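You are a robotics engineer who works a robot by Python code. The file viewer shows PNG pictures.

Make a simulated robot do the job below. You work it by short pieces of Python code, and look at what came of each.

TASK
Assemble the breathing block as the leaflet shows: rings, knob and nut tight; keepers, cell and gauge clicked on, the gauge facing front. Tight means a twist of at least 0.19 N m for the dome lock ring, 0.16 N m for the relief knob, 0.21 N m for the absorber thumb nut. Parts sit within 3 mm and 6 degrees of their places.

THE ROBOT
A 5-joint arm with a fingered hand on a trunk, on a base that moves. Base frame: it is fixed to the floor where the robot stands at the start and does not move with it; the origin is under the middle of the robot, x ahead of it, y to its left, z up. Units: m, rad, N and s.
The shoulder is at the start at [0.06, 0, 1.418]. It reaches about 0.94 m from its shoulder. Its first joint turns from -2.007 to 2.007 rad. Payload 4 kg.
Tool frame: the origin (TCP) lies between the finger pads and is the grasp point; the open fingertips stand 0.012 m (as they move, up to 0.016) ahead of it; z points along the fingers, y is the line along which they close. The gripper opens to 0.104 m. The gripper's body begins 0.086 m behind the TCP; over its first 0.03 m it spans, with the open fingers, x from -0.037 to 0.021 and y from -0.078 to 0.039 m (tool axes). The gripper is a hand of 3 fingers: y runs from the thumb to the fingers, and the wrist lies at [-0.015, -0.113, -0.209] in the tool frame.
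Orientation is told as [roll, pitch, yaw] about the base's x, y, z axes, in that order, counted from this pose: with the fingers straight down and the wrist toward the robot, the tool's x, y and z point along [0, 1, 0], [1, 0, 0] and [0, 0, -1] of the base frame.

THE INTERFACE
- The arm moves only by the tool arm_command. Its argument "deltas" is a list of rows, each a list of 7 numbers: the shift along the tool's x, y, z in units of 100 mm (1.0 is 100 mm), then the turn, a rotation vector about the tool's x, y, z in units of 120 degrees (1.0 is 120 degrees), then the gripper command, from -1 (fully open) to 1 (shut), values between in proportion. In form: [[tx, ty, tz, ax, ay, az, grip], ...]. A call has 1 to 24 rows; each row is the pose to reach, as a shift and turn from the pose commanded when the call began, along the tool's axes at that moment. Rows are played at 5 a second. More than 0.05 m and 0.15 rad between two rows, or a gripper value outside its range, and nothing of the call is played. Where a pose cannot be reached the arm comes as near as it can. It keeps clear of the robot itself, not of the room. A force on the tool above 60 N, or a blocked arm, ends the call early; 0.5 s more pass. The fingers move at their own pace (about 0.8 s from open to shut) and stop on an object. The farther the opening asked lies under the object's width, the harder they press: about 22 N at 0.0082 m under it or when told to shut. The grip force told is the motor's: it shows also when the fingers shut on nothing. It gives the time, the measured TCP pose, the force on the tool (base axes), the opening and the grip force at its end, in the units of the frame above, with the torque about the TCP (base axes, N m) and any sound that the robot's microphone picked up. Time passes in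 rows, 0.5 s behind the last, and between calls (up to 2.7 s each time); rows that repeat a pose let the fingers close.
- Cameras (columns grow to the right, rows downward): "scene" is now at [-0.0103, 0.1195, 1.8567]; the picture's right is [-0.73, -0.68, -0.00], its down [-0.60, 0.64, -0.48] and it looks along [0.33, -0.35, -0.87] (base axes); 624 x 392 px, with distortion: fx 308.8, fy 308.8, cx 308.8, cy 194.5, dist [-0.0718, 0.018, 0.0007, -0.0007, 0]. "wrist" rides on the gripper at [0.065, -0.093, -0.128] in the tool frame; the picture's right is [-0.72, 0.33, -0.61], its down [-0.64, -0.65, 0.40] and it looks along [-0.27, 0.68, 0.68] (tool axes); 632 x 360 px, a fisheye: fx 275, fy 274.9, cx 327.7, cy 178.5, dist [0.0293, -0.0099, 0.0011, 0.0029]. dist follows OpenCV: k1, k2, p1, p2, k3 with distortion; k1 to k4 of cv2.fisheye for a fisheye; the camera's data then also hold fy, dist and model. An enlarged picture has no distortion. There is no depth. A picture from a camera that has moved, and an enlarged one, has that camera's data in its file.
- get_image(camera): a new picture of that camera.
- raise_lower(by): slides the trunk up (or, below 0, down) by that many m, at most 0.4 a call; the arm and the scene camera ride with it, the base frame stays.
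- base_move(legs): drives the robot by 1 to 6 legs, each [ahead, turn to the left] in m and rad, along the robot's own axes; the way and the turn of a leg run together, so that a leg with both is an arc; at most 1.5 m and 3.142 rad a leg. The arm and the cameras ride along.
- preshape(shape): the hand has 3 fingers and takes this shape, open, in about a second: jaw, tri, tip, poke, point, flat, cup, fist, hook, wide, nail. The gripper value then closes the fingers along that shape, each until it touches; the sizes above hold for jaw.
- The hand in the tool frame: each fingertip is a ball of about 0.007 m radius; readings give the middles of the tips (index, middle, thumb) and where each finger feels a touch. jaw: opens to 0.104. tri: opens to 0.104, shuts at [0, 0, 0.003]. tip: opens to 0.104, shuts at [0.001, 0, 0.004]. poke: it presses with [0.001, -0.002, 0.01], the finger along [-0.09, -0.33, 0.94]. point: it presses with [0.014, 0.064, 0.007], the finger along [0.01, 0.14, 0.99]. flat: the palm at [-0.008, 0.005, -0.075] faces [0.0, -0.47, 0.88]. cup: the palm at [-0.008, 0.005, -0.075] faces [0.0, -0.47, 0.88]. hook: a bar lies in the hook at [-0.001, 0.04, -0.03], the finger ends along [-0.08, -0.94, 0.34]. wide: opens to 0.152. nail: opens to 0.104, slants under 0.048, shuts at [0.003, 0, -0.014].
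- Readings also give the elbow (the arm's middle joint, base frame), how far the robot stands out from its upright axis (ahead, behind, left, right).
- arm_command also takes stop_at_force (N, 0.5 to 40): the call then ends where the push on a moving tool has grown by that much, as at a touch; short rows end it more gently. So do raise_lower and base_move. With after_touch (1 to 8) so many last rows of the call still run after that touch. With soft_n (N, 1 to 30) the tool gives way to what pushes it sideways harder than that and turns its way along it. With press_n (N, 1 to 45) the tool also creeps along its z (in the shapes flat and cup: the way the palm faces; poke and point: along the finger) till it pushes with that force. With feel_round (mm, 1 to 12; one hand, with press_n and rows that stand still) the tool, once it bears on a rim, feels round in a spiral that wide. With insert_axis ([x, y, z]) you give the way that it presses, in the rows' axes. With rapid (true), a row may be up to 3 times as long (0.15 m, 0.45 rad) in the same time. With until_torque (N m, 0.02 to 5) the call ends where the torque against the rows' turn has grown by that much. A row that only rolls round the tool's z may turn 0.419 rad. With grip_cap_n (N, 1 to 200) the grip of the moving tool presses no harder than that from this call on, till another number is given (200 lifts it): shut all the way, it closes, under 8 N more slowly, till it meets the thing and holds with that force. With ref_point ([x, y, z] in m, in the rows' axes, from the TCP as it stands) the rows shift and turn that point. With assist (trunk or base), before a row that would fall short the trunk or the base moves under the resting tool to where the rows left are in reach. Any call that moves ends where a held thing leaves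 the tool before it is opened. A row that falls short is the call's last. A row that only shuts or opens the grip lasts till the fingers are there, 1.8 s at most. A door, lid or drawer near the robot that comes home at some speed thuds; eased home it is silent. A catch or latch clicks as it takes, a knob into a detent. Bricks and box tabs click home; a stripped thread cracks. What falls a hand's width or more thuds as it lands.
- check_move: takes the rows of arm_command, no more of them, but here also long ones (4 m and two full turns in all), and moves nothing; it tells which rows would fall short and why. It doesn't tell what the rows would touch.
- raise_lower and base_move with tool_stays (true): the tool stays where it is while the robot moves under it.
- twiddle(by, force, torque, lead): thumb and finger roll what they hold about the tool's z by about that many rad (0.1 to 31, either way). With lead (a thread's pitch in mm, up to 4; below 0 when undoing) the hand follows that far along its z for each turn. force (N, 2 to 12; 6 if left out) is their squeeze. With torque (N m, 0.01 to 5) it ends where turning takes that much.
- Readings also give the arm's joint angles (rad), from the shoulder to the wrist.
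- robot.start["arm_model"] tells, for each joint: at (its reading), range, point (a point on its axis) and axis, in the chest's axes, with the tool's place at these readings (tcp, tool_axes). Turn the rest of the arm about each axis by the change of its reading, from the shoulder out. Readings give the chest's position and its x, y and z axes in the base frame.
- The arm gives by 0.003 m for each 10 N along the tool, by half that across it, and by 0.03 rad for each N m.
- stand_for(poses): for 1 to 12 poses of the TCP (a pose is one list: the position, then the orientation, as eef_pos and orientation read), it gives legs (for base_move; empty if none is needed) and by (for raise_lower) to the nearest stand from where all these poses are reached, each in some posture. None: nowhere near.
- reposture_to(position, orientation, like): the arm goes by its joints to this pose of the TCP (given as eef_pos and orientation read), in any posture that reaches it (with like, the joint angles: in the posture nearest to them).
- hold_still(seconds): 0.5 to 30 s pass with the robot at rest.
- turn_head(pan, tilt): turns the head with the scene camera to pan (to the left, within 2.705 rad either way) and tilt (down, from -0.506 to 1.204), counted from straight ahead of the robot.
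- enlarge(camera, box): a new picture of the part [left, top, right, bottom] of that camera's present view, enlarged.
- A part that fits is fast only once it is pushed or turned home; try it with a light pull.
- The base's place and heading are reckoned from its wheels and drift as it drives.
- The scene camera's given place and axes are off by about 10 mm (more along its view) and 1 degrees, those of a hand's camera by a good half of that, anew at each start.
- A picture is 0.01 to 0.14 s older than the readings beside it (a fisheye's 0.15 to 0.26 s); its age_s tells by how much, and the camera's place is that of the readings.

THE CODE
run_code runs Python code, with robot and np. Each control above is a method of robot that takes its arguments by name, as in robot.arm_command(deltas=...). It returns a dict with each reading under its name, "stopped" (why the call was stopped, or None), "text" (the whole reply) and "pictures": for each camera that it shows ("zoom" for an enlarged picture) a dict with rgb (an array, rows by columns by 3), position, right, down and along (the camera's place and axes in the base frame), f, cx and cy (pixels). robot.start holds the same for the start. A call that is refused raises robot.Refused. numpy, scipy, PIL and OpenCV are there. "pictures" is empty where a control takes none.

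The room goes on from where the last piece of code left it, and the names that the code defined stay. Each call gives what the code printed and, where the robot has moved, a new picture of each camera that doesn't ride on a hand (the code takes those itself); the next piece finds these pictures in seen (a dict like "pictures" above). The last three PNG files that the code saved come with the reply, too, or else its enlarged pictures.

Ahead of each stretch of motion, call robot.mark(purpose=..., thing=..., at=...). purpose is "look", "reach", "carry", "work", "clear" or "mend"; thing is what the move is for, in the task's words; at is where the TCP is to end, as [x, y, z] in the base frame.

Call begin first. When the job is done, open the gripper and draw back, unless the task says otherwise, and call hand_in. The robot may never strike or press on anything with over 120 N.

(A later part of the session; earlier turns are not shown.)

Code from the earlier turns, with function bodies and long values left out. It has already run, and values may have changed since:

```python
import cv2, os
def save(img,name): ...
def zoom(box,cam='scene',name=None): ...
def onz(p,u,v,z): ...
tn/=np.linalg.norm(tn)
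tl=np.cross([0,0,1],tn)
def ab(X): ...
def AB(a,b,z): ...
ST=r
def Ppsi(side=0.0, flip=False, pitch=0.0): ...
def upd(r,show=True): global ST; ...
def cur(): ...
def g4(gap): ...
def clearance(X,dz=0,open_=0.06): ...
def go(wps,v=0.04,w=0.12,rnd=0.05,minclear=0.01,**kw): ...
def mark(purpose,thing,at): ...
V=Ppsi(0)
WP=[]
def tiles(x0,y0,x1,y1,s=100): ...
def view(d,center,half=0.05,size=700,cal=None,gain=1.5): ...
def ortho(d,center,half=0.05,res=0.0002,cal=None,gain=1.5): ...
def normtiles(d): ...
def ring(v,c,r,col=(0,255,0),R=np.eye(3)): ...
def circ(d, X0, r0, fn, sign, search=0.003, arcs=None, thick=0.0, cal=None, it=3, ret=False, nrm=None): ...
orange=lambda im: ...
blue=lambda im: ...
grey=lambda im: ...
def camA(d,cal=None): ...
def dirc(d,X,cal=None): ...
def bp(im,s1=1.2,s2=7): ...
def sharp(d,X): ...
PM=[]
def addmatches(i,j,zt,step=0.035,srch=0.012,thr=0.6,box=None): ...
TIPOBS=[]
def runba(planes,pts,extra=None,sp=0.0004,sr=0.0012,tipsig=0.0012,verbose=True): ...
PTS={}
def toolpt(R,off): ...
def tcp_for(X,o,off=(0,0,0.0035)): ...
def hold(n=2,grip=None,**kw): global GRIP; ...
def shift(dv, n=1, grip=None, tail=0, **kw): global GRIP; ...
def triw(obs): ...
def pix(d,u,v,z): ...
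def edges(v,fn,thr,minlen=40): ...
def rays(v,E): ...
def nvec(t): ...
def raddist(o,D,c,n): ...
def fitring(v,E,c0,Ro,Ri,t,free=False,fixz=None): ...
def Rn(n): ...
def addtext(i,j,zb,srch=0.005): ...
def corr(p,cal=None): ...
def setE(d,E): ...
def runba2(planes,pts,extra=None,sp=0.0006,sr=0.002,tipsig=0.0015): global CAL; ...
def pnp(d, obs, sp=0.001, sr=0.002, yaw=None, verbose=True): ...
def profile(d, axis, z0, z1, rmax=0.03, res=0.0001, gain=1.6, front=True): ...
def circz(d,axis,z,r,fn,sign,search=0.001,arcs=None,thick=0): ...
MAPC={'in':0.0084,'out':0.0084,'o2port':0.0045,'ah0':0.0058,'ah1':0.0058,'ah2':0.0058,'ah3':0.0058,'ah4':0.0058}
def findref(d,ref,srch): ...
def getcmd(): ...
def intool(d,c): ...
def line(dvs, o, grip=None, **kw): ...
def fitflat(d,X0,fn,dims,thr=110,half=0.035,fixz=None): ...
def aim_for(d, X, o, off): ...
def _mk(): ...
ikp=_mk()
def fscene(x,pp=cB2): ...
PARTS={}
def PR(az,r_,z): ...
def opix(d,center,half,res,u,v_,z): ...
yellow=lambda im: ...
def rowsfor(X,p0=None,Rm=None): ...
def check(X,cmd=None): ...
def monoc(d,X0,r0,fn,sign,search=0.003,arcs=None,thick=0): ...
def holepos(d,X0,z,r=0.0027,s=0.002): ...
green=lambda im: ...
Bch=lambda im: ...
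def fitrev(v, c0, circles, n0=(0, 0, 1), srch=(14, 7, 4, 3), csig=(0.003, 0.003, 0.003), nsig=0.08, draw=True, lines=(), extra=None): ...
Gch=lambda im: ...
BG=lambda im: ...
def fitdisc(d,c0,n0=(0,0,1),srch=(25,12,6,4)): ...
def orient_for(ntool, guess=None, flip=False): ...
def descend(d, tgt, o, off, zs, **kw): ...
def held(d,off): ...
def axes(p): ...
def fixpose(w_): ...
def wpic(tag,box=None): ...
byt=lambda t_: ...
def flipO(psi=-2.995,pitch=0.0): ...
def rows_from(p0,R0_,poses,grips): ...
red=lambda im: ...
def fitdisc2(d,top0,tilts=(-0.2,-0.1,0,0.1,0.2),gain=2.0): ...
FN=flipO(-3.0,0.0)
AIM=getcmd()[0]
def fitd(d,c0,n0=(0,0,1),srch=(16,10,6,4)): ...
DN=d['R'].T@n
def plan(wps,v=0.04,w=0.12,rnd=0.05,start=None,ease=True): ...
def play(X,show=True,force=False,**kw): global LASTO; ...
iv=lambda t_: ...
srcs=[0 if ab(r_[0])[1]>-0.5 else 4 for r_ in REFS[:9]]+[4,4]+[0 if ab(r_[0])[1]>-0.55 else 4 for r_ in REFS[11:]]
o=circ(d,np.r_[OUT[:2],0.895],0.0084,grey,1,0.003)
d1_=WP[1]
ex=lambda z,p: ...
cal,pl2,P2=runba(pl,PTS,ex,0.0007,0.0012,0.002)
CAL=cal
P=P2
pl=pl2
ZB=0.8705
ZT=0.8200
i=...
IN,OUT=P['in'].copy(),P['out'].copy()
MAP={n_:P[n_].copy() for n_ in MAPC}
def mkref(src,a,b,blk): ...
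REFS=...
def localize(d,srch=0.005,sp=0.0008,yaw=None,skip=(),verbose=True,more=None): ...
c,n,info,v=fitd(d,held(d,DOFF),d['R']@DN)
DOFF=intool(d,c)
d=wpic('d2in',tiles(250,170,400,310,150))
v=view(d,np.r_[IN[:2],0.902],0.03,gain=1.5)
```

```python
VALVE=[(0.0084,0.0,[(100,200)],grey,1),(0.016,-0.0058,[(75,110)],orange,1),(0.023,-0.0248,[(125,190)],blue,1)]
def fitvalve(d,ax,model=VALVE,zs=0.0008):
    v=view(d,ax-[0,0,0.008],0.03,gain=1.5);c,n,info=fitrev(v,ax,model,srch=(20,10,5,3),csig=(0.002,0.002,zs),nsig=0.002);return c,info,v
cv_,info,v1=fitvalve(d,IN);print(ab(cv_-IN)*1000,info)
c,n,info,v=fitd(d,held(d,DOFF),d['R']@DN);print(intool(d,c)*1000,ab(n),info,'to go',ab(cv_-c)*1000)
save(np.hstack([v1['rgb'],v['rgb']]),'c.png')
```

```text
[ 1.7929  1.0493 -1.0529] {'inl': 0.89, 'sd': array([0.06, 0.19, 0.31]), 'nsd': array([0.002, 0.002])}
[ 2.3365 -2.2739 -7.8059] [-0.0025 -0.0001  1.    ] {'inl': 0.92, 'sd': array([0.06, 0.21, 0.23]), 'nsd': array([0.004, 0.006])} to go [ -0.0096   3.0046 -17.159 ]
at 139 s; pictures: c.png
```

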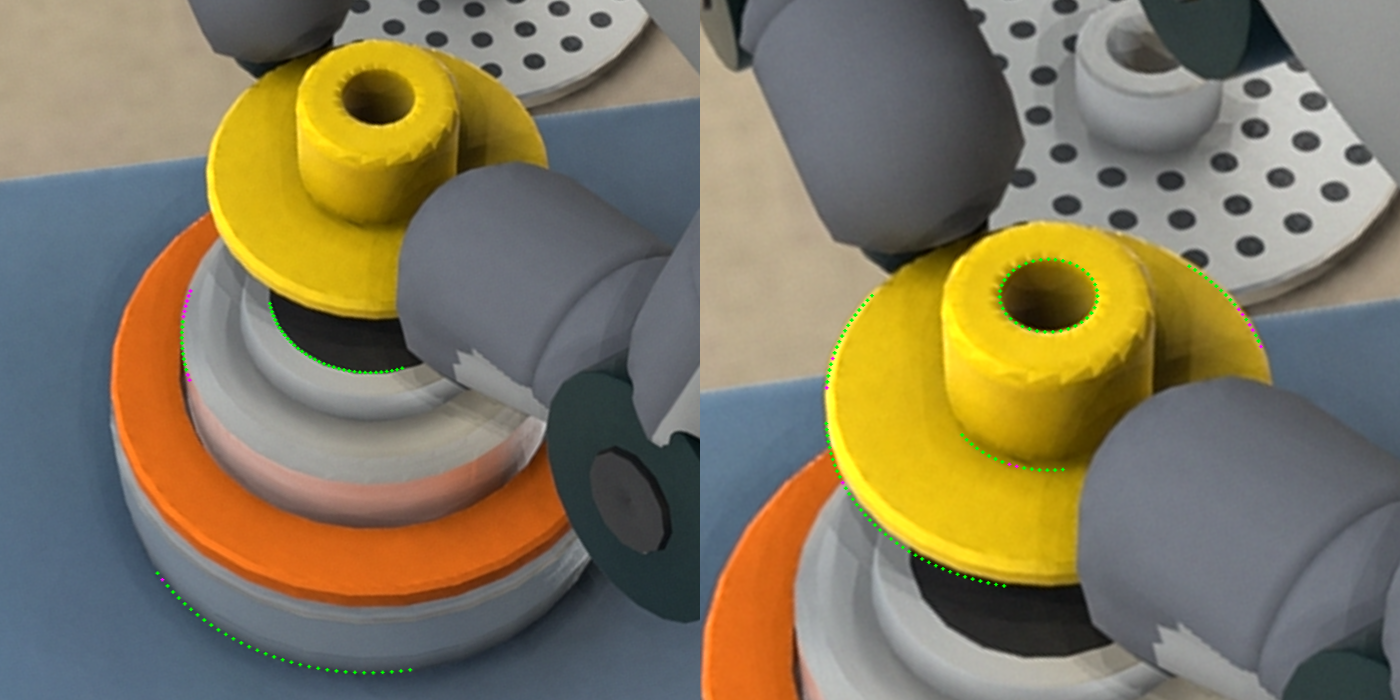

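```python
dl=tn*(-0.0002)+tl*(0.002)
r=line([[0,0,0.0008]+dl*0.5,dl+[0,0,0.0008]]+[dl-[0,0,z_] for z_ in (0.0005,0.002,0.0035,0.0055,0.008,0.011,0.0135,0.0152)],FN,stop_at_force=1.8)
d=wpic('d2in2',tiles(250,170,400,310,150))
v=view(d,np.r_[IN[:2],0.9],0.03,gain=1.5);save(v['rgb'],'c.png');print(ab(held(d,DOFF)))
```

```text
t 140.5 ab [ 0.4628 -0.475   0.9029] o [0.085, 0.0, 1.766] F [-1.5, -2.5, 0.6] T [0.0, 0.01, 0.0] gap 0.0179 gf 4.2 stop stopped in row 4: the force on the tool changed by as much as was asked; the commanded pose now lies on the row's line, as far along as the tool got {'touch': [[-0.0001, 0.0114, -0.0067], None, [-0.0007, -0.0128, -0.0072]], "joints allow a turn about the tool's z of": [0.0, 0.0], 'stopped in row 4': "the force on the tool changed by as much as was asked; the commanded pose now lies on the row's line, as far along as the tool got"}
   meas-aim mm [-0.7 -2.1 16. ]
[ 0.4635 -0.4765  0.9108]
at 140 s; pictures: scene, c.png
```

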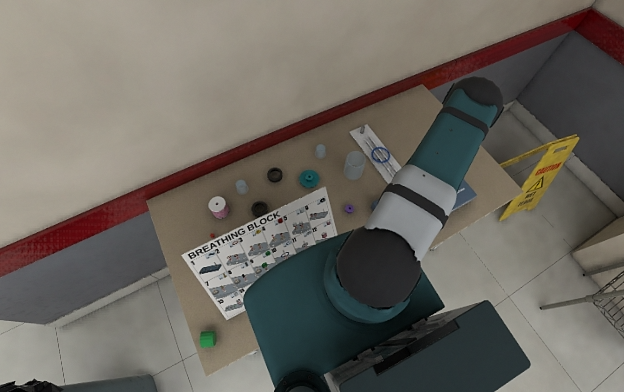

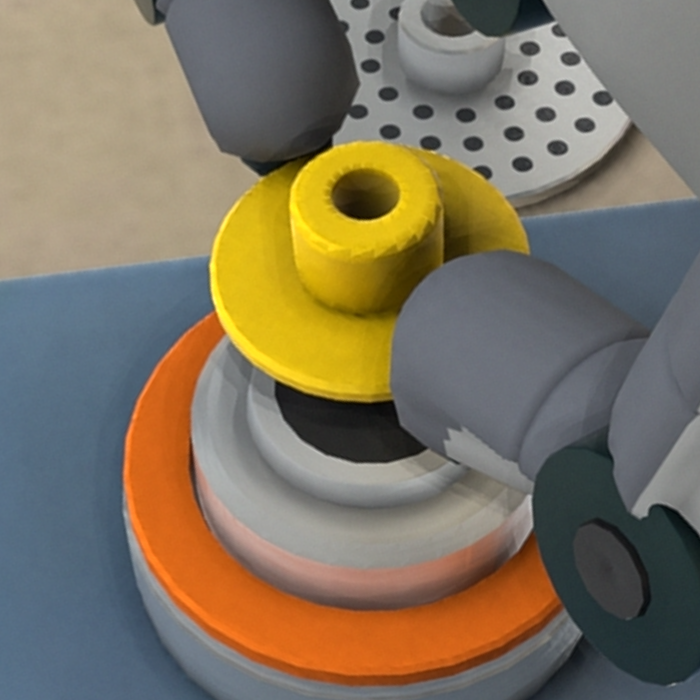

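```python
dl=tn*(-0.0004)+tl*(-0.0013)
r=line([dl]+[dl-[0,0,z_] for z_ in (0.001,0.003,0.006,0.009,0.012,0.0142)],FN,stop_at_force=3.5)
d=wpic('d2in3',tiles(250,170,400,310,150))
v=view(d,np.r_[IN[:2],0.9],0.03,gain=1.5);save(v['rgb'],'c.png');print(ab(held(d,DOFF)))
```

```text
t 142.4 ab [ 0.4634 -0.4757  0.8903] o [0.083, -0.002, 1.766] F [1.6, -3.7, 0.0] T [0.01, 0.04, -0.04] gap 0.018 gf 5.1 stop None {'touch': [[-0.0001, 0.0127, -0.0075], None, [0.0, -0.0129, -0.0064]], "joints allow a turn about the tool's z of": [0.0, 0.0]}
   meas-aim mm [ 0.9 -1.2  1.1]
[ 0.4642 -0.477   0.8973]
at 142 s; pictures: scene, c.png
```

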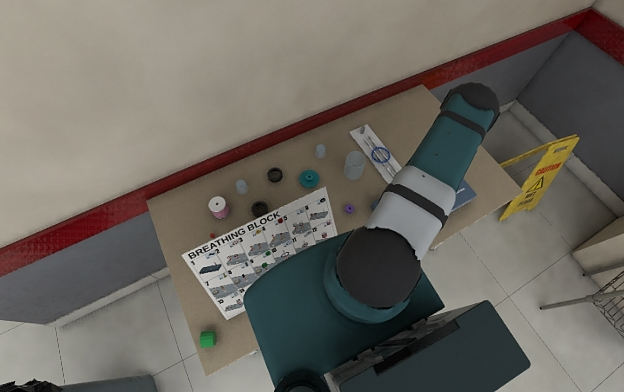

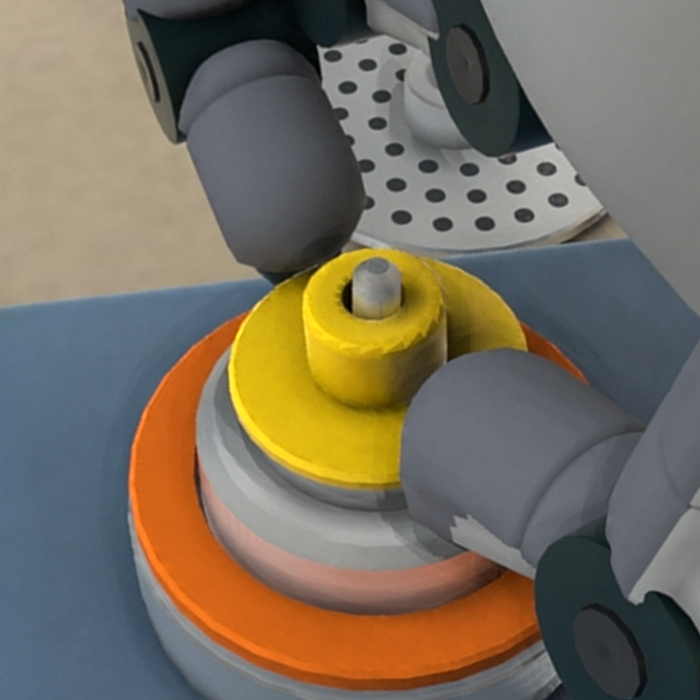

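```python
mark('clear','yellow disc',AIM+[0,0,0.05])
G=g4(0.036);dl=tn*0.0008-tl*0.001
r=line([dl,dl,dl+[0,0,0.002]],FN,grip=G,grip_cap_n=200,show=False)
r=go([(AIM+[0,0,0.06],FN,G)],v=0.03,show=False)
d=wpic('in_done',[[230,220,330,320]]);v=view(d,IN,0.03,400,gain=1.5);save(v['rgb'],'a.png')
K2=AB(0.6895,-0.2066,ZT)
mark('reach','red keeper',K2+[0,0,0.012])
r=upd(robot.preshape(shape='tri'),False);GRIP=-1.0
FD=flipO(-3.0,0.06);G=g4(0.018)
hov=tcp_for(K2+[0,0,0.009],FD,(0,0.001,0.004))
wps=[(AB(0.60,-0.41,1.01),FD,G),(AB(0.71,-0.29,0.99),FD,G),(hov+[0,0,0.085]+tn*0.01,FD,G),(hov+[0,0,0.055],FD,G)]
X=plan(wps,0.04,0.13,0.07);X=np.vstack([X,np.r_[hov+[0,0,0.045],FD,G],np.r_[hov+[0,0,0.04],FD,G]]);cl=clearance(X,open_=0.03);print(len(X),cl);assert min(cl.values())>0.015
r=play(X)
d=wpic('k2h',tiles(230,190,360,320,130));save(d['raw']['rgb'],'w.png')
RG=lambda im:im[...,1]/(im[...,0]+10)*100
KEEP=[(0.0065,0.0,[(105,255)],RG,1),(0.006,0.0117,[(-70,70)],RG,1)];KEEPL=[(0.0065,0.002,0.010,1,RG,1),(0.0065,0.002,0.010,-1,RG,1)]
def centroid(v,fn,thr,near=None):
    m=(cv2.GaussianBlur(fn(v['rgb'].astype(np.float32)),(0,0),1.5)>thr).astype(np.uint8);n_,lab,st_,ce=cv2.connectedComponentsWithStats(m)
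    ok=[i for i in range(1,n_) if st_[i,4]>400];near=near or (v['cx'],v['cy']);i=min(ok,key=lambda i:np.hypot(*(ce[i]-near)));return ce[i]
def findkeeper(d,X0):
    v=view(d,X0+[0,0,0.006],0.02,gain=1.8);u=centroid(v,red,70);X=onz(v,*u,ZT+0.006)-[0,0,0.006]
    c,n,info=fitrev(v,X,KEEP,lines=KEEPL,srch=(16,8,4),csig=(0.003,0.003,0.0003),nsig=0.002);return c,info,v
c,info,v=findkeeper(d,K2);print(ab(c),info);save(v['rgb'],'c.png')
```

```text
15 {'upper': 0.232, 'fore': 0.124, 'hand': 0.075, 'cam': 0.158, 'fing': 0.068, 'thumb': 0.133}
t 149.1 ab [ 0.6923 -0.2092  0.8719] o [0.088, -0.064, 2.751] F [-0.4, 0.0, 0.0] T [-0.03, 0.04, 0.0] gap 0.0162 gf 0.0 stop None {"joints allow a turn about the tool's z of": [0.0, 0.0]}
   meas-aim mm [ 1.5 -2.7 -1. ]
[ 0.6907 -0.2086  0.8196] {'inl': 0.52, 'sd': array([0.11, 0.13, 0.27]), 'nsd': array([0.002, 0.002])}
at 149 s; pictures: scene, a.png, w.png, c.png
```

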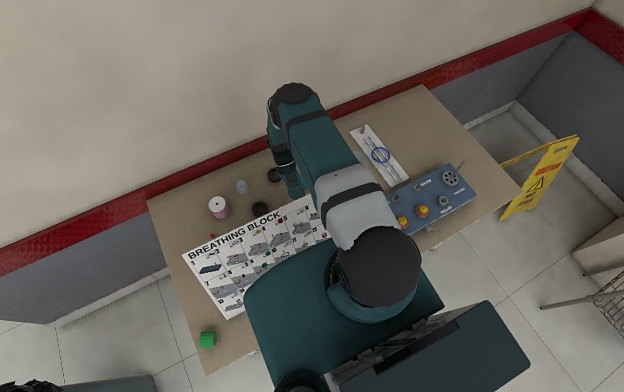

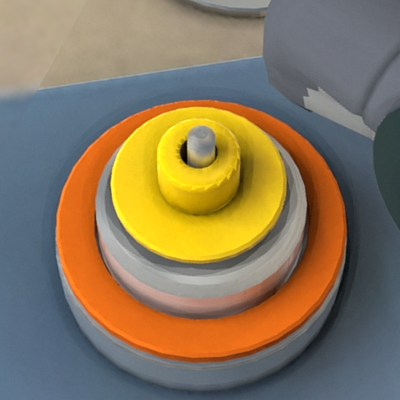

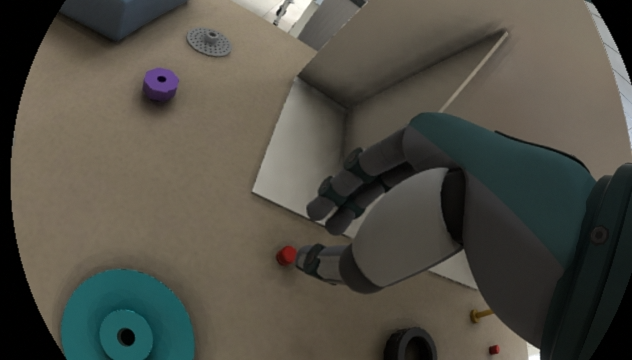

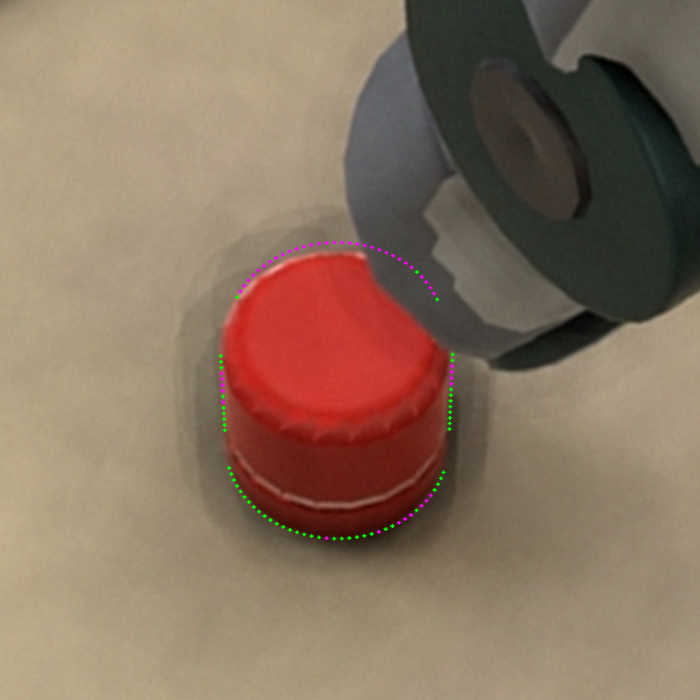

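```python
KEEP=[(0.0064,0.0,[(105,255)],RG,1),(0.006,0.0108,[(-10,80)],RG,1)];KEEPL=[(0.0064,0.002,0.009,1,RG,1),(0.0064,0.002,0.009,-1,RG,1)]
def pickkeeper(d,c):
    a0=aim_for(d,np.r_[c[:2],ZT+0.0086],FD,(0.0,0.001,0.004));print(ab(a0))
    r=go([(a0+[0,0,0.02],FD,GRIP),(a0+[0,0,0.006],FD,GRIP)],v=0.012,show=False)
    r=play(np.array([np.r_[a0+[0,0,z_],FD,GRIP] for z_ in (0.003,0.0015,0.0005,0.0)]),stop_at_force=2)
    r=hold(1,grip=g4(0.0),grip_cap_n=6);print(ST['fingertips'])
    r=line([[0,0,0.003],[0,0,0.008]],FD);print(ST['fingertips'])
pickkeeper(d,c)
d=wpic('k2g',[[280,180,380,280]])
v=view(d,held(d,[0,0.001,0.007]),0.018,gain=2.2);save(v['rgb'],'c.png')
```

```text
[ 0.6914 -0.2062  0.8349]
t 151.3 ab [ 0.6926 -0.2068  0.8361] o [0.093, -0.06, 2.751] F [0.1, -0.4, -1.0] T [-0.03, 0.02, 0.01] gap 0.0162 gf 0.1 stop None {"joints allow a turn about the tool's z of": [0.0, 0.0]}
   meas-aim mm [ 1.2 -0.6  1.2]
t 152.4 ab [ 0.6928 -0.2067  0.8356] o [0.093, -0.06, 2.751] F [0.1, -1.3, 1.1] T [0.02, 0.01, -0.01] gap 0.0039 gf 3.7 stop None {'mean force': [0.22, 0.16, 0.79], 'touch': [[0.0066, 0.0055, 0.0048], [-0.004, 0.0032, 0.0047], [0.0005, -0.0056, 0.0041]], "joints allow a turn about the tool's z of": [0.0, 0.0]}
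[[0.0094, 0.0092, 0.0041], [-0.0084, 0.0083, 0.0038], [-0.001, -0.0104, 0.0032]]
t 153.2 ab [ 0.6912 -0.2055  0.8421] o [0.091, -0.06, 2.754] F [0.4, -0.4, 0.4] T [0.04, 0.0, 0.01] gap 0.002 gf 5.1 stop None {'touch': [[0.0061, 0.0064, 0.0058], [-0.0036, 0.0049, 0.0049], [-0.0004, -0.005, 0.0038]], "joints allow a turn about the tool's z of": [0.0, 0.0]}
   meas-aim mm [-0.1  0.7 -0.8]
[[0.0088, 0.0089, 0.0048], [-0.0083, 0.0071, 0.0033], [-0.0006, -0.0111, 0.0024]]
at 153 s; pictures: scene, c.png
```

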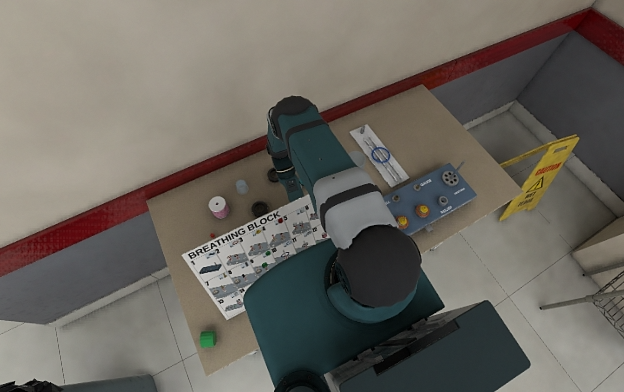

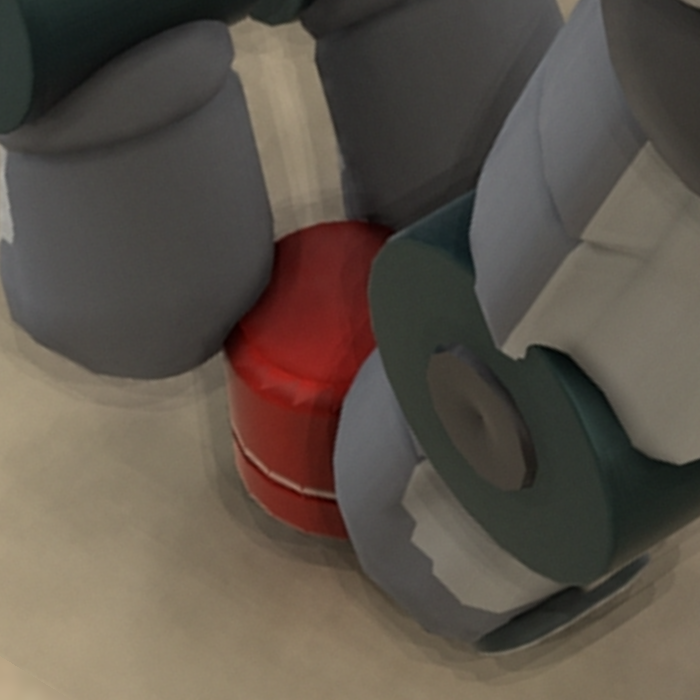

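```python
mark('mend','red keeper',AIM-[0,0,0.0105])
r=line([[0,0,-0.004],[0,0,-0.0075]],FD,show=False)
r=hold(1,grip=g4(0.013))
r=line([[0,0,-z_] for z_ in (0.001,0.002,0.003,0.004,0.005)],FD,stop_at_force=2)
r=hold(1,grip=g4(0.0),grip_cap_n=6);print(ST['fingertips'])
mark('carry','red keeper',OUT)
r=line([[0,0,0.003],[0,0,0.008]],FD);print(ST['fingertips'])
d=wpic('k2g2',[[280,180,380,280]])
v=view(d,held(d,[0,0.001,0.007]),0.018,gain=2.2);save(v['rgb'],'c.png')
```

```text
t 155.3 ab [ 0.6916 -0.2062  0.836 ] o [0.091, -0.06, 2.754] F [0.1, -0.6, -0.6] T [-0.01, 0.0, -0.05] gap 0.0135 gf 0.1 stop None {'mean force': [-0.37, -0.18, 0.37], "joints allow a turn about the tool's z of": [0.0, 0.0]}
t 156.7 ab [ 0.6936 -0.2057  0.8329] o [0.091, -0.06, 2.754] F [0.4, 0.4, 1.0] T [-0.03, 0.04, -0.02] gap 0.013 gf 0.1 stop stopped in row 4: the force on the tool changed by as much as was asked; the commanded pose now lies on the row's line, as far along as the tool got {'touch': [None, None, [0.0023, -0.0171, 0.0112]], "joints allow a turn about the tool's z of": [0.0, 0.0], 'stopped in row 4': "the force on the tool changed by as much as was asked; the commanded pose now lies on the row's line, as far along as the tool got"}
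   meas-aim mm [2.2 0.5 2.5]
t 157.4 ab [ 0.6937 -0.2056  0.8328] o [0.091, -0.06, 2.754] F [-0.3, -0.3, -0.8] T [-0.04, 0.0, -0.01] gap 0.0067 gf 5.7 stop None {'mean force': [-0.27, 0.06, 0.66], 'touch': [[0.0049, 0.0048, 0.0031], [-0.005, 0.0067, 0.0043], [0.0001, -0.0066, 0.0028]], "joints allow a turn about the tool's z of": [0.0, 0.0]}
[[0.0092, 0.0084, 0.0034], [-0.0075, 0.0097, 0.0041], [-0.0004, -0.0122, 0.003]]
t 158.2 ab [ 0.6911 -0.205   0.8425] o [0.091, -0.06, 2.754] F [-0.5, -0.3, 0.0] T [0.0, 0.0, -0.01] gap 0.0064 gf 5.7 stop None {'touch': [[0.0051, 0.0053, 0.0035], [-0.0051, 0.0063, 0.0035], [-0.0002, -0.0055, 0.0029]], "joints allow a turn about the tool's z of": [0.0, 0.0]}
   meas-aim mm [-0.8  1.   1.1]
[[0.0092, 0.0084, 0.0034], [-0.0075, 0.0097, 0.0041], [0.0002, -0.0107, 0.0035]]
at 158 s; pictures: scene, c.png
```

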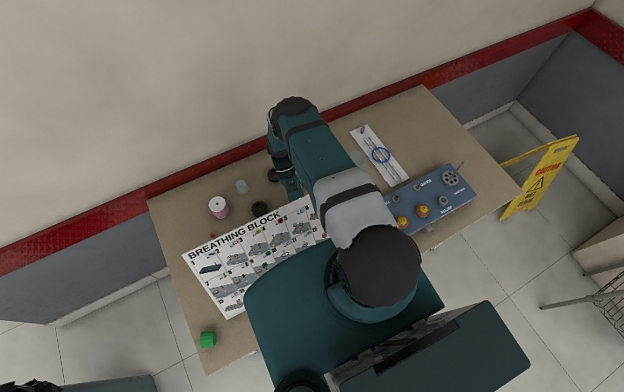

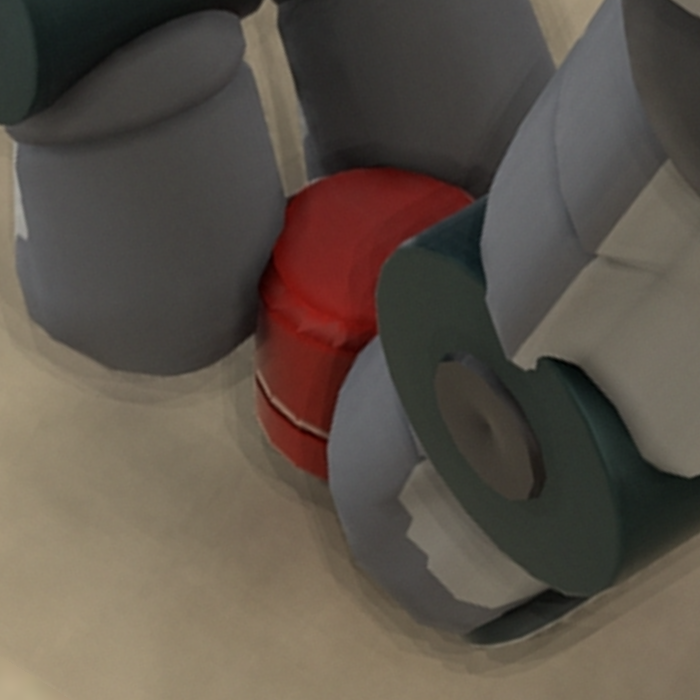

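```python
KH=[(0.0064,0.0,[(105,150)],RG,1),(0.0064,0.003,[(100,150)],grey,0),(0.006,0.0108,[(-45,45)],RG,1),(0.0054,0.011,[(95,165)],lambda im:im[...,1],-1)];KHL=[(0.0064,0.001,0.006,1,RG,1)]
def fitk(d,c0,n0=(0,0,1),srch=(16,10,6,4),cs=0.0007):
    v=view(d,np.array(c0)+[0,0,0.005],0.018,gain=2.2);c,n,info=fitrev(v,c0,KH[:3],n0,lines=KHL,srch=srch,csig=(cs,)*3,nsig=0.06);return c,n,info,v
c,n,info,v=fitk(d,held(d,[0.0002,0.0012,0.0033])-[0,0,0.0088],srch=(22,12,6,4));KOFF=intool(d,c);KN=d['R'].T@n;print(KOFF*1000,ab(n),info);v0=v
hov=tcp_for(np.r_[OUT[:2],0.9165],FD,KOFF)
wps=[(AIM+[0,0,0.09]+tn*0.015,FD,GRIP),(AB(0.69,-0.35,1.0),FD,GRIP),(hov+[0,0,0.075],FD,GRIP),(hov+[0,0,0.02],FD,GRIP)]
X=plan(wps,0.042,0.13,0.07);X=np.vstack([X,np.r_[hov+[0,0,0.008],FD,GRIP],np.r_[hov,FD,GRIP]]);cl=clearance(X,open_=0.025);print(len(X),cl);assert min(cl.values())>0.015
r=play(X)
d=wpic('k2hov',tiles(230,170,400,310,140)+[[20,230,130,360],[120,270,230,360],[320,260,440,360]]+tiles(230,100,400,170,100));save(d['raw']['rgb'],'w.png')
c,n,info,v=fitk(d,held(d,KOFF),d['R']@KN);print(intool(d,c)*1000,ab(n),info)
v2=view(d,np.r_[OUT[:2],0.903],0.03,gain=1.5)
for r_,z_ in ((0.016,0.889),(0.023,0.8705),(0.0012,0.9113)): ring(v2,np.r_[OUT[:2],z_],r_)
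save(np.hstack([v['rgb'],v2['rgb']]),'c.png')
```

```text
[-1.2905  1.005  11.7718] [ 0.0107 -0.0516  0.9986] {'inl': 0.5, 'sd': array([0.33, 0.3 , 0.5 ]), 'nsd': array([0.041, 0.03 ])}
17 {'upper': 0.22, 'fore': 0.122, 'hand': 0.076, 'cam': 0.162, 'fing': 0.072, 'thumb': 0.133}
t 162.1 ab [ 0.4628 -0.5667  0.9274] o [0.094, -0.059, 1.665] F [-0.5, 0.2, -0.3] T [-0.04, 0.0, 0.01] gap 0.0064 gf 6.2 stop None {'touch': [[0.0049, 0.0049, 0.0033], [-0.0046, 0.0066, 0.0041], [0.0002, -0.0045, 0.0035]], "joints allow a turn about the tool's z of": [0.0, 0.0]}
   meas-aim mm [-0.   0.9 -0.9]
[-1.7315  0.3725 10.8902] [0.0482 0.0182 0.9987] {'inl': 0.73, 'sd': array([0.14, 0.38, 0.46]), 'nsd': array([0.024, 0.044])}
at 162 s; pictures: scene, w.png, c.png
```

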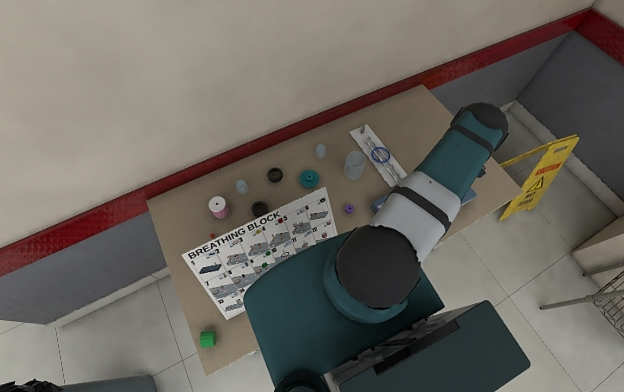

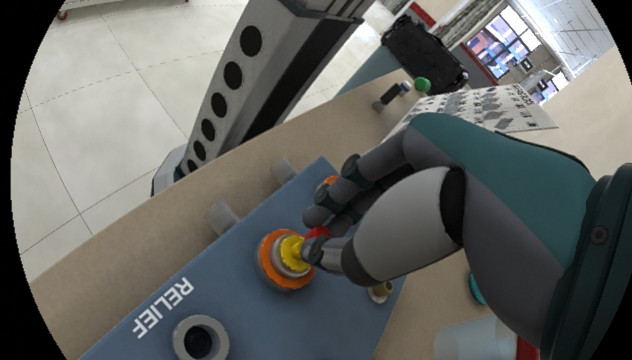

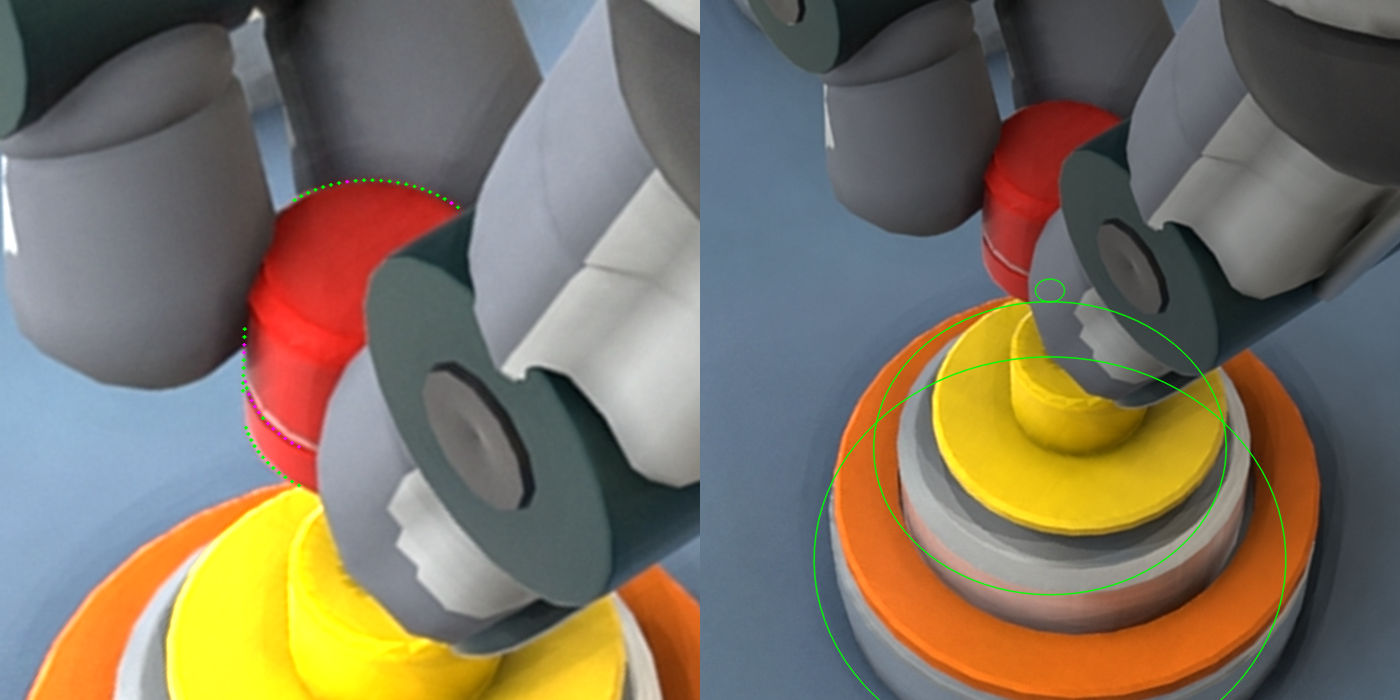

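```python
# relief bore as a further landmark, from well located earlier views
obs=[]
for t_ in ('inh','d1hov','outl','d1in'):
    dd=byt(t_);localize(dd,skip=(),verbose=False)
dd=byt('inh');Xr=pix(dd,365,126,0.892);o=circ(dd,Xr,0.0095,grey,0 or 1,0.003,it=4);print(ab(o['X']),o['r'],o['inl'])
d['z']+=[zoom([165,305,240,360],'wrist')];normtiles(d)
x=localize(d,skip=('in','out'))
v2=view(d,np.r_[OUT[:2],0.89],0.035,gain=1.5)
for r_,z_ in ((0.016,0.8893),(0.014,0.8913),(0.023,0.8705),(0.0012,0.9113)): ring(v2,np.r_[OUT[:2],z_],r_)
v3=view(d,pix(d,200,342,0.892),0.03,gain=1.8);v4=view(dd,Xr,0.03,gain=1.8)
save(np.hstack([v2['rgb'],v3['rgb']]),'c.png');save(v4['rgb'],'a.png')
print('true-aim',ab(held(d,[0,0,0])-AIM)*1000)
```

```text
[ 0.4569 -0.6477  0.892 ] 0.012229860206926636 0.275
pnp k2hov n 6 rot [ 0.3 -0.4  0. ] shift ab [-1.96  0.77  0.71] res med/max 0.07 0.14
  used [6, 7, 10, 11, 23, 'o2port']
true-aim [-1.76    1.7284 -0.3743]
at 162 s; pictures: c.png, a.png
```

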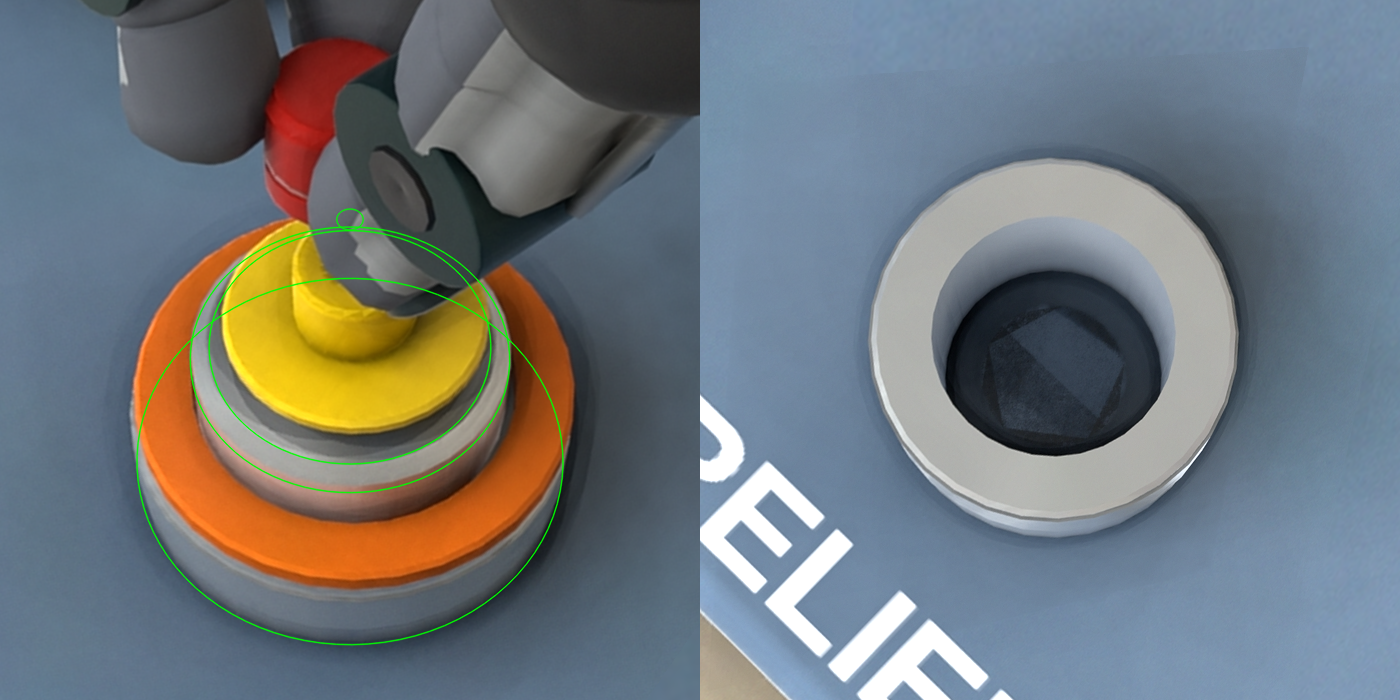

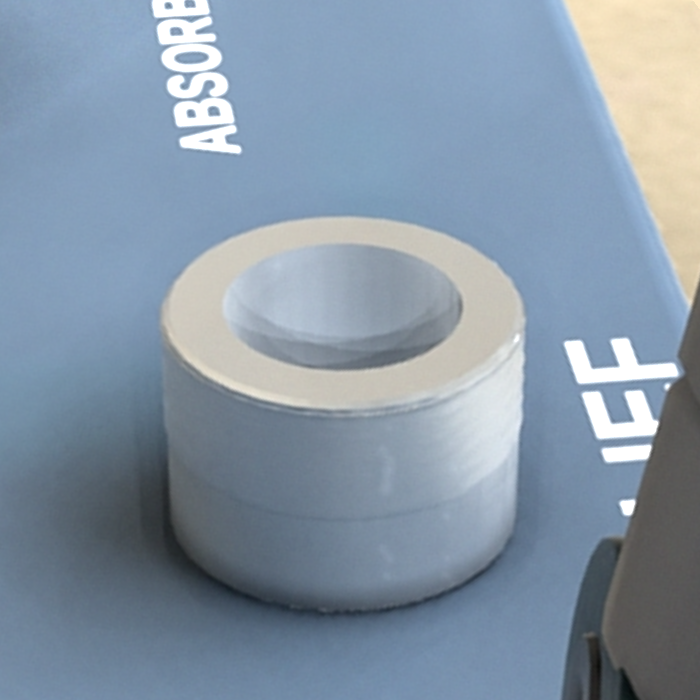

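```python
def fitk2(d,c0,zt,n0=(0,0,1)):
    v=view(d,np.array(c0)+[0,0,0.005],0.018,gain=2.0)
    c,n,info=fitrev(v,c0,[KH[0],(0.006,0.0108,[(-45,40)],RG,1)],n0,lines=[(0.0064,0.0005,0.0055,1,RG,1)],srch=(14,8,5,4),csig=(0.002,)*3,nsig=0.04,extra=lambda c,n:[(intool(d,c)[2]-zt)/0.0002]);return c,n,info,v
c,n,info,v=fitk2(d,held(d,[-0.0018,0.001,0.012]),0.012);KOFF=intool(d,c);print(KOFF*1000,ab(n),info,'to go',ab(OUT-c)*1000)
r=descend(d,OUT,FD,KOFF,[0.9150,0.9135,0.912,0.9108,0.9096,0.9084,0.907],stop_at_force=3)
d=wpic('k2in',tiles(260,190,380,310,140)+[[20,230,130,360],[120,270,230,360],[340,260,420,330]]);x=localize(d,skip=('in','out'))
c,n,info,v=fitk2(d,held(d,KOFF),0.012);print(intool(d,c)*1000,ab(n),info,'to go',ab(OUT-c)*1000,'z',c[2],'true-aim',ab(held(d,[0,0,0])-AIM)*1000)
save(v['rgb'],'c.png')
```

```text
[-2.2153  1.0916 11.8755] [0.0471 0.0294 0.9985] {'inl': 0.95, 'sd': array([0.11, 0.23, 0.19]), 'nsd': array([0.024, 0.035])} to go [  0.9193  -2.0591 -20.6535]
t 163.9 ab [ 0.4636 -0.5698  0.9237] o [0.091, -0.057, 1.664] F [-0.2, -0.7, 2.1] T [0.02, -0.04, -0.01] gap 0.0059 gf 5.9 stop stopped in row 7: the force on the tool changed by as much as was asked; the commanded pose now lies on the row's line, as far along as the tool got {'touch': [[0.005, 0.0056, 0.0028], [-0.0057, 0.0058, 0.0043], [-0.0004, -0.0046, 0.0035]], "joints allow a turn about the tool's z of": [0.0, 0.0], 'stopped in row 7': "the force on the tool changed by as much as was asked; the commanded pose now lies on the row's line, as far along as the tool got"}
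   meas-aim mm [-0.2 -0.1  4.4]
pnp k2in n 4 rot [ 0.6  0.2 -0.1] shift ab [-2.54  0.58 -1.67] res med/max 0.08 0.1
  used [6, 7, 10, 11]
[-2.5939  1.4585 11.8812] [0.0225 0.0257 0.9994] {'inl': 0.98, 'sd': array([0.09, 0.22, 0.19]), 'nsd': array([0.021, 0.033])} to go [  0.137    1.0936 -15.2832] z 0.910570216172007 true-aim [-1.6526  0.638  -0.1426]
at 164 s; pictures: scene, c.png
```

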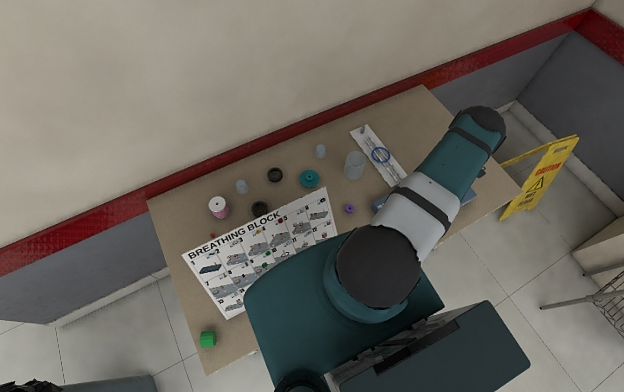

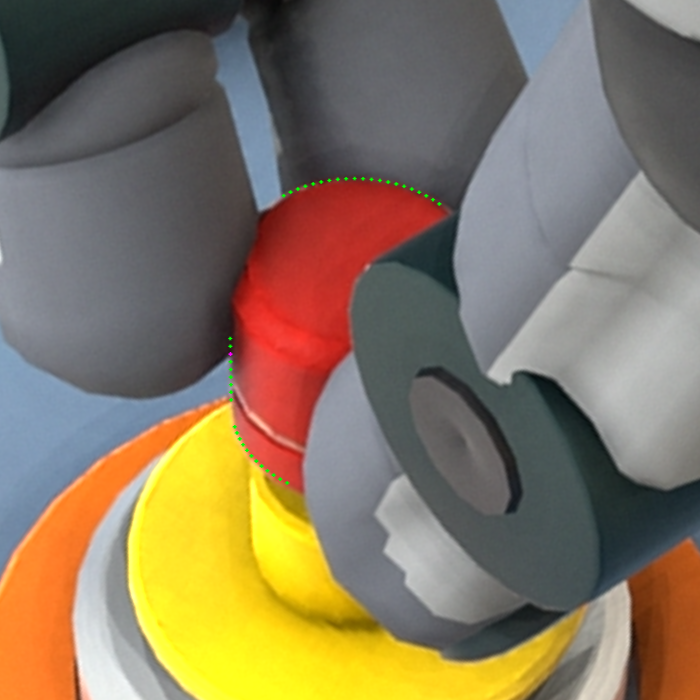

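```python
mark('work','red keeper',AIM-[0,0,0.004])
def downax(): return [float(x) for x in cur()[1].T@[0,0,-1.]]
r=hold(1,grip=1.0,grip_cap_n=14)
r=hold(4,press_n=12,feel_round=2,insert_axis=downax());AIM=getcmd()[0];print(r['text'])
d=wpic('k2p',tiles(260,190,380,310,140)+[[20,230,130,360],[120,270,230,360],[340,260,420,330]]);x=localize(d,skip=('in','out'))
c,n,info,v=fitk2(d,held(d,KOFF),0.012);print(intool(d,c)*1000,ab(n),info,'to go',ab(OUT-c)*1000,'z',c[2])
save(v['rgb'],'c.png')
```

```text
t 164.6 ab [ 0.4637 -0.5698  0.9234] o [0.091, -0.057, 1.664] F [0.3, 0.6, 1.1] T [0.02, -0.01, -0.01] gap 0.0064 gf 13.7 stop None {'mean force': [-0.2, -0.49, 1.3], 'touch': [[0.0047, 0.0056, 0.0034], [-0.0057, 0.0062, 0.0055], [0.0, -0.0035, 0.0027]], "joints allow a turn about the tool's z of": [0.0, 0.0]}
t 166.8 ab [ 0.4635 -0.5699  0.9198] o [0.087, -0.066, 1.667] F [5.9, 2.6, 1.7] T [0.04, -0.07, -0.03] gap 0.0054 gf 13.8 stop stopped in row 4: it sank and bears again, or is held from two sides; the commanded pose is now the measured one {'mean force': [3.64, 1.42, 5.55], 'touch': [[0.0041, 0.006, 0.003], [-0.0059, 0.0071, 0.0058], [-0.0011, -0.0045, 0.0027]], 'out of reach, approached as far as the arm can': 'row 4 (row 4: joint 5 at its end (1 is at the shoulder); short by 0.0 m and 0.0 rad)', "joints allow a turn about the tool's z of": [0.0, 0.0], 'the tool went since the first touch': [-0.0009, -0.0004, -0.0006], 'heard': 'snap', 'stopped in row 4': 'it sank and bears again, or is held from two sides; the commanded pose is now the measured one'}
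t: 166.8
eef_pos: [0.354, -0.6436, 0.9198]
orientation: [0.087, -0.066, 1.667]
force: [5.9, 2.6, 1.7]
mean force: [3.64, 1.42, 5.55]
torque: [0.04, -0.07, -0.03]
finger_gap: 0.0054
gripper_force: 13.8
shape: tri
fingertips: [[0.0082, 0.0081, 0.0024], [-0.01, 0.01, 0.003], [-0.0011, -0.0086, 0.0022]]
touch: [[0.0041, 0.006, 0.003], [-0.0059, 0.0071, 0.0058], [-0.0011, -0.0045, 0.0027]]
joint angles: [1.154, 1.553, 0.0, 0.974, 0.0, 1.332, -3.011]
elbow: [0.3499, -0.5379, 1.3858]
out of reach, approached as far as the arm can: row 4 (row 4: joint 5 at its end (1 is at the shoulder); short by 0.0 m and 0.0 rad)
joints allow a turn about the tool's z of: [0.0, 0.0]
the tool went since the first touch: [-0.0009, -0.0004, -0.0006]
trunk travel left (down, up): [-0.931, 0.059]
robot x, y, heading: [0.2229, -0.191, -0.216]
stands out: [0.35, 0.286, 0.326, 0.59]
chest position: [0.2253, -0.1908, 1.418]
chest axes: [[0.977, -0.2134, -0.0004], [0.2134, 0.977, -0.0003], [0.0004, 0.0002, 1.0]]
head pan, tilt: [-0.45, 1.1]
heard: snap
stopped in row 4: it sank and bears again, or is held from two sides; the commanded pose is now the measured one
pnp k2p n 5 rot [ 0.4 -0.2  0.6] shift ab [-1.72  0.43 -0.03] res med/max 0.06 0.08
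  used [6, 7, 10, 11, 'o2port']
[-3.0589  1.4338 12.0164] [-0.0354 -0.0037  0.9994] {'inl': 0.33, 'sd': array([0.12, 0.26, 0.19]), 'nsd': array([0.034, 0.037])} to go [  0.1924   0.4619 -10.9824] z 0.9062694905272803
at 167 s; pictures: scene, c.png
```

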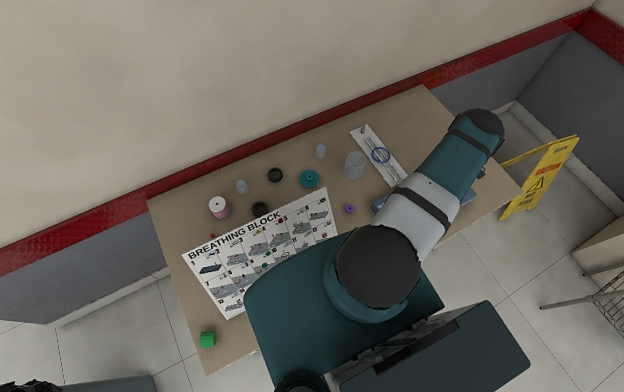

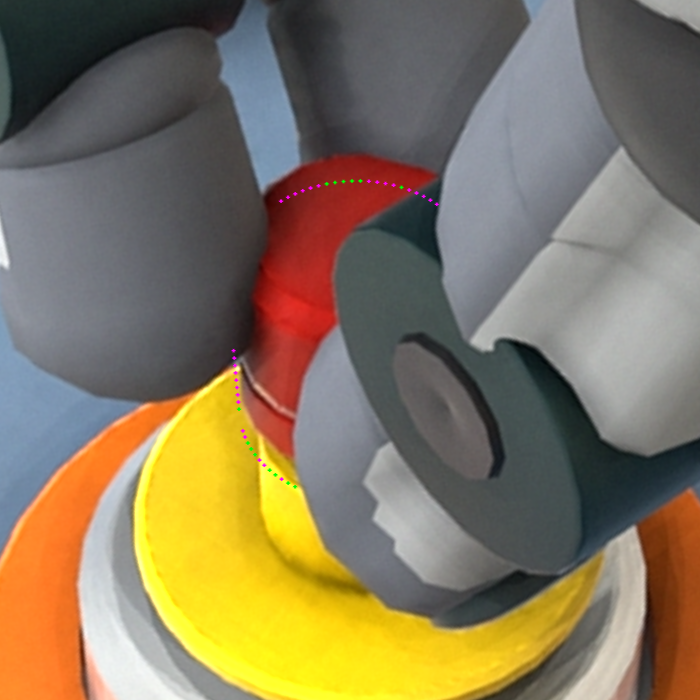

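```python
LASTO=FD
rel=np.array([0.0006,0.0003,0])
r=line([rel+[0,0,z_] for z_ in (0.0007,0.0014,0.002,0.0026,0.0032)],FD,stop_at_force=5,grip_cap_n=8)
r=hold(2)
mark('clear','red keeper',AIM+[0,0,0.05])
G=g4(0.02)
r=line([[0,0,0],[0,0,0],[0,0,0.01],[0,0,0.025],[0,0,0.04]],FD,grip=G,grip_cap_n=200)
d=wpic('k2done',[[230,220,340,320],[20,230,130,360],[120,270,230,360],[340,260,420,340]]);x=localize(d,skip=('in','out'))
save(profile(d,OUT,0.885,0.935,0.02,0.0001),'c.png')
```

```text
t 168.2 ab [ 0.4632 -0.569   0.9199] o [0.094, -0.062, 1.662] F [3.2, 1.8, -3.8] T [0.01, -0.06, -0.03] gap 0.0056 gf 8.5 stop None {'touch': [[0.0031, 0.0053, 0.0033], [-0.0041, 0.007, 0.0034], [-0.0012, -0.0041, 0.0027]], "joints allow a turn about the tool's z of": [0.0, 0.0]}
   meas-aim mm [-0.5  0.3 -0.8]
t 168.7 ab [ 0.4632 -0.5689  0.92  ] o [0.094, -0.062, 1.662] F [3.1, 0.9, -3.5] T [0.0, -0.04, -0.02] gap 0.0048 gf 8.5 stop None {'mean force': [2.75, 1.43, -3.54], 'touch': [[0.0041, 0.0055, 0.0029], [-0.0048, 0.0071, 0.0035], [-0.0007, -0.0046, 0.0025]], "joints allow a turn about the tool's z of": [0.0, 0.0]}
t 171.1 ab [ 0.465  -0.5696  0.9627] o [0.092, -0.058, 1.667] F [-0.5, -1.4, 0.8] T [0.01, -0.02, -0.03] gap 0.0205 gf 0.1 stop None {"joints allow a turn about the tool's z of": [0.0, 0.0]}
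   meas-aim mm [ 1.3 -0.2  2. ]
pnp k2done n 8 rot [-0.9  0.7 -0.3] shift ab [-1.23 -0.72 -0.6 ] res med/max 0.14 0.2
  used [6, 7, 8, 10, 11, 23, 'ah0', 'ah3']
at 171 s; pictures: scene, c.png
```

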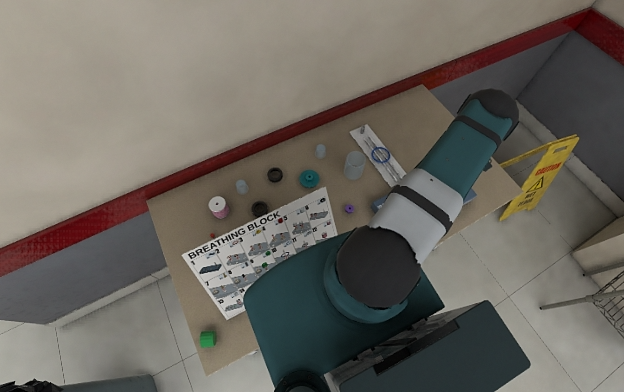

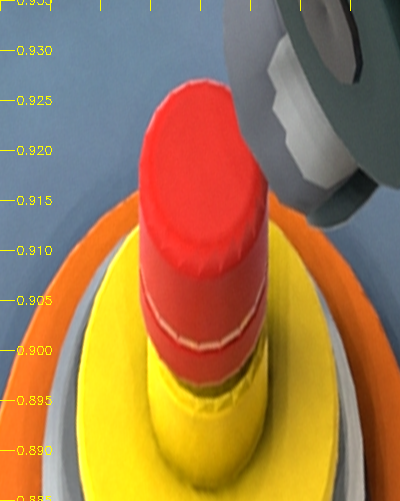

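```python
K1=np.r_[PARTS['keeper1'][:2],ZT]+tn*0.001-tl*0.003
tests={'keeper1':(tcp_for(K1+[0,0,0.008],FD,(0,0.001,0.004)),FD),'INhi':(np.r_[IN[:2],0.99],V),'INtw':(np.r_[IN[:2],0.88],V),'spring':(AB(0.882,-0.596,0.835),V),'blue':(AB(0.521,-0.743,0.875),Ppsi(0.4)),'dome2':(AB(0.866,-0.385,0.85),V),'over':(PR(20,0.46,1.14),V),'cart':(AB(0.806,0.054,0.87),V)}
for dz in (0,-0.06,-0.08,-0.1,-0.12):
    print(dz,{n_:(bool(ikp(p_,*o_,dz=dz)[1]),ikp(p_,*o_,dz=dz)[0][[3,5]].round(2).tolist()) for n_,(p_,o_) in tests.items()})
```

```text
0 {'keeper1': (False, [0.21, 1.62]), 'INhi': (True, [2.38, -0.95]), 'INtw': (True, [2.1, -1.02]), 'spring': (False, [0.21, 0.27]), 'blue': (True, [1.28, -0.44]), 'dome2': (True, [1.26, -0.33]), 'over': (True, [2.3, -0.38]), 'cart': (True, [1.59, -0.53])}
-0.06 {'keeper1': (False, [0.21, 1.69]), 'INhi': (True, [2.49, -0.85]), 'INtw': (True, [2.26, -1.0]), 'spring': (True, [0.59, 0.16]), 'blue': (True, [1.46, -0.44]), 'dome2': (True, [1.44, -0.33]), 'over': (True, [2.32, -0.22]), 'cart': (True, [1.74, -0.51])}
-0.08 {'keeper1': (True, [0.39, 1.63]), 'INhi': (True, [2.53, -0.81]), 'INtw': (True, [2.31, -0.98]), 'spring': (True, [0.71, 0.13]), 'blue': (True, [1.51, -0.43]), 'dome2': (True, [1.49, -0.32]), 'over': (True, [2.32, -0.16]), 'cart': (True, [1.79, -0.5])}
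-0.1 {'keeper1': (True, [0.57, 1.57]), 'INhi': (True, [2.56, -0.75]), 'INtw': (True, [2.35, -0.96]), 'spring': (True, [0.8, 0.11]), 'blue': (True, [1.55, -0.42]), 'dome2': (True, [1.53, -0.31]), 'over': (True, [2.31, -0.1]), 'cart': (True, [1.83, -0.48])}
-0.12 {'keeper1': (True, [0.69, 1.54]), 'INhi': (False, [2.58, -0.7]), 'INtw': (True, [2.4, -0.94]), 'spring': (True, [0.88, 0.1]), 'blue': (True, [1.6, -0.41]), 'dome2': (True, [1.58, -0.3]), 'over': (True, [2.31, -0.04]), 'cart': (True, [1.87, -0.47])}
at 171 s; pictures: none, as the robot has not moved
```

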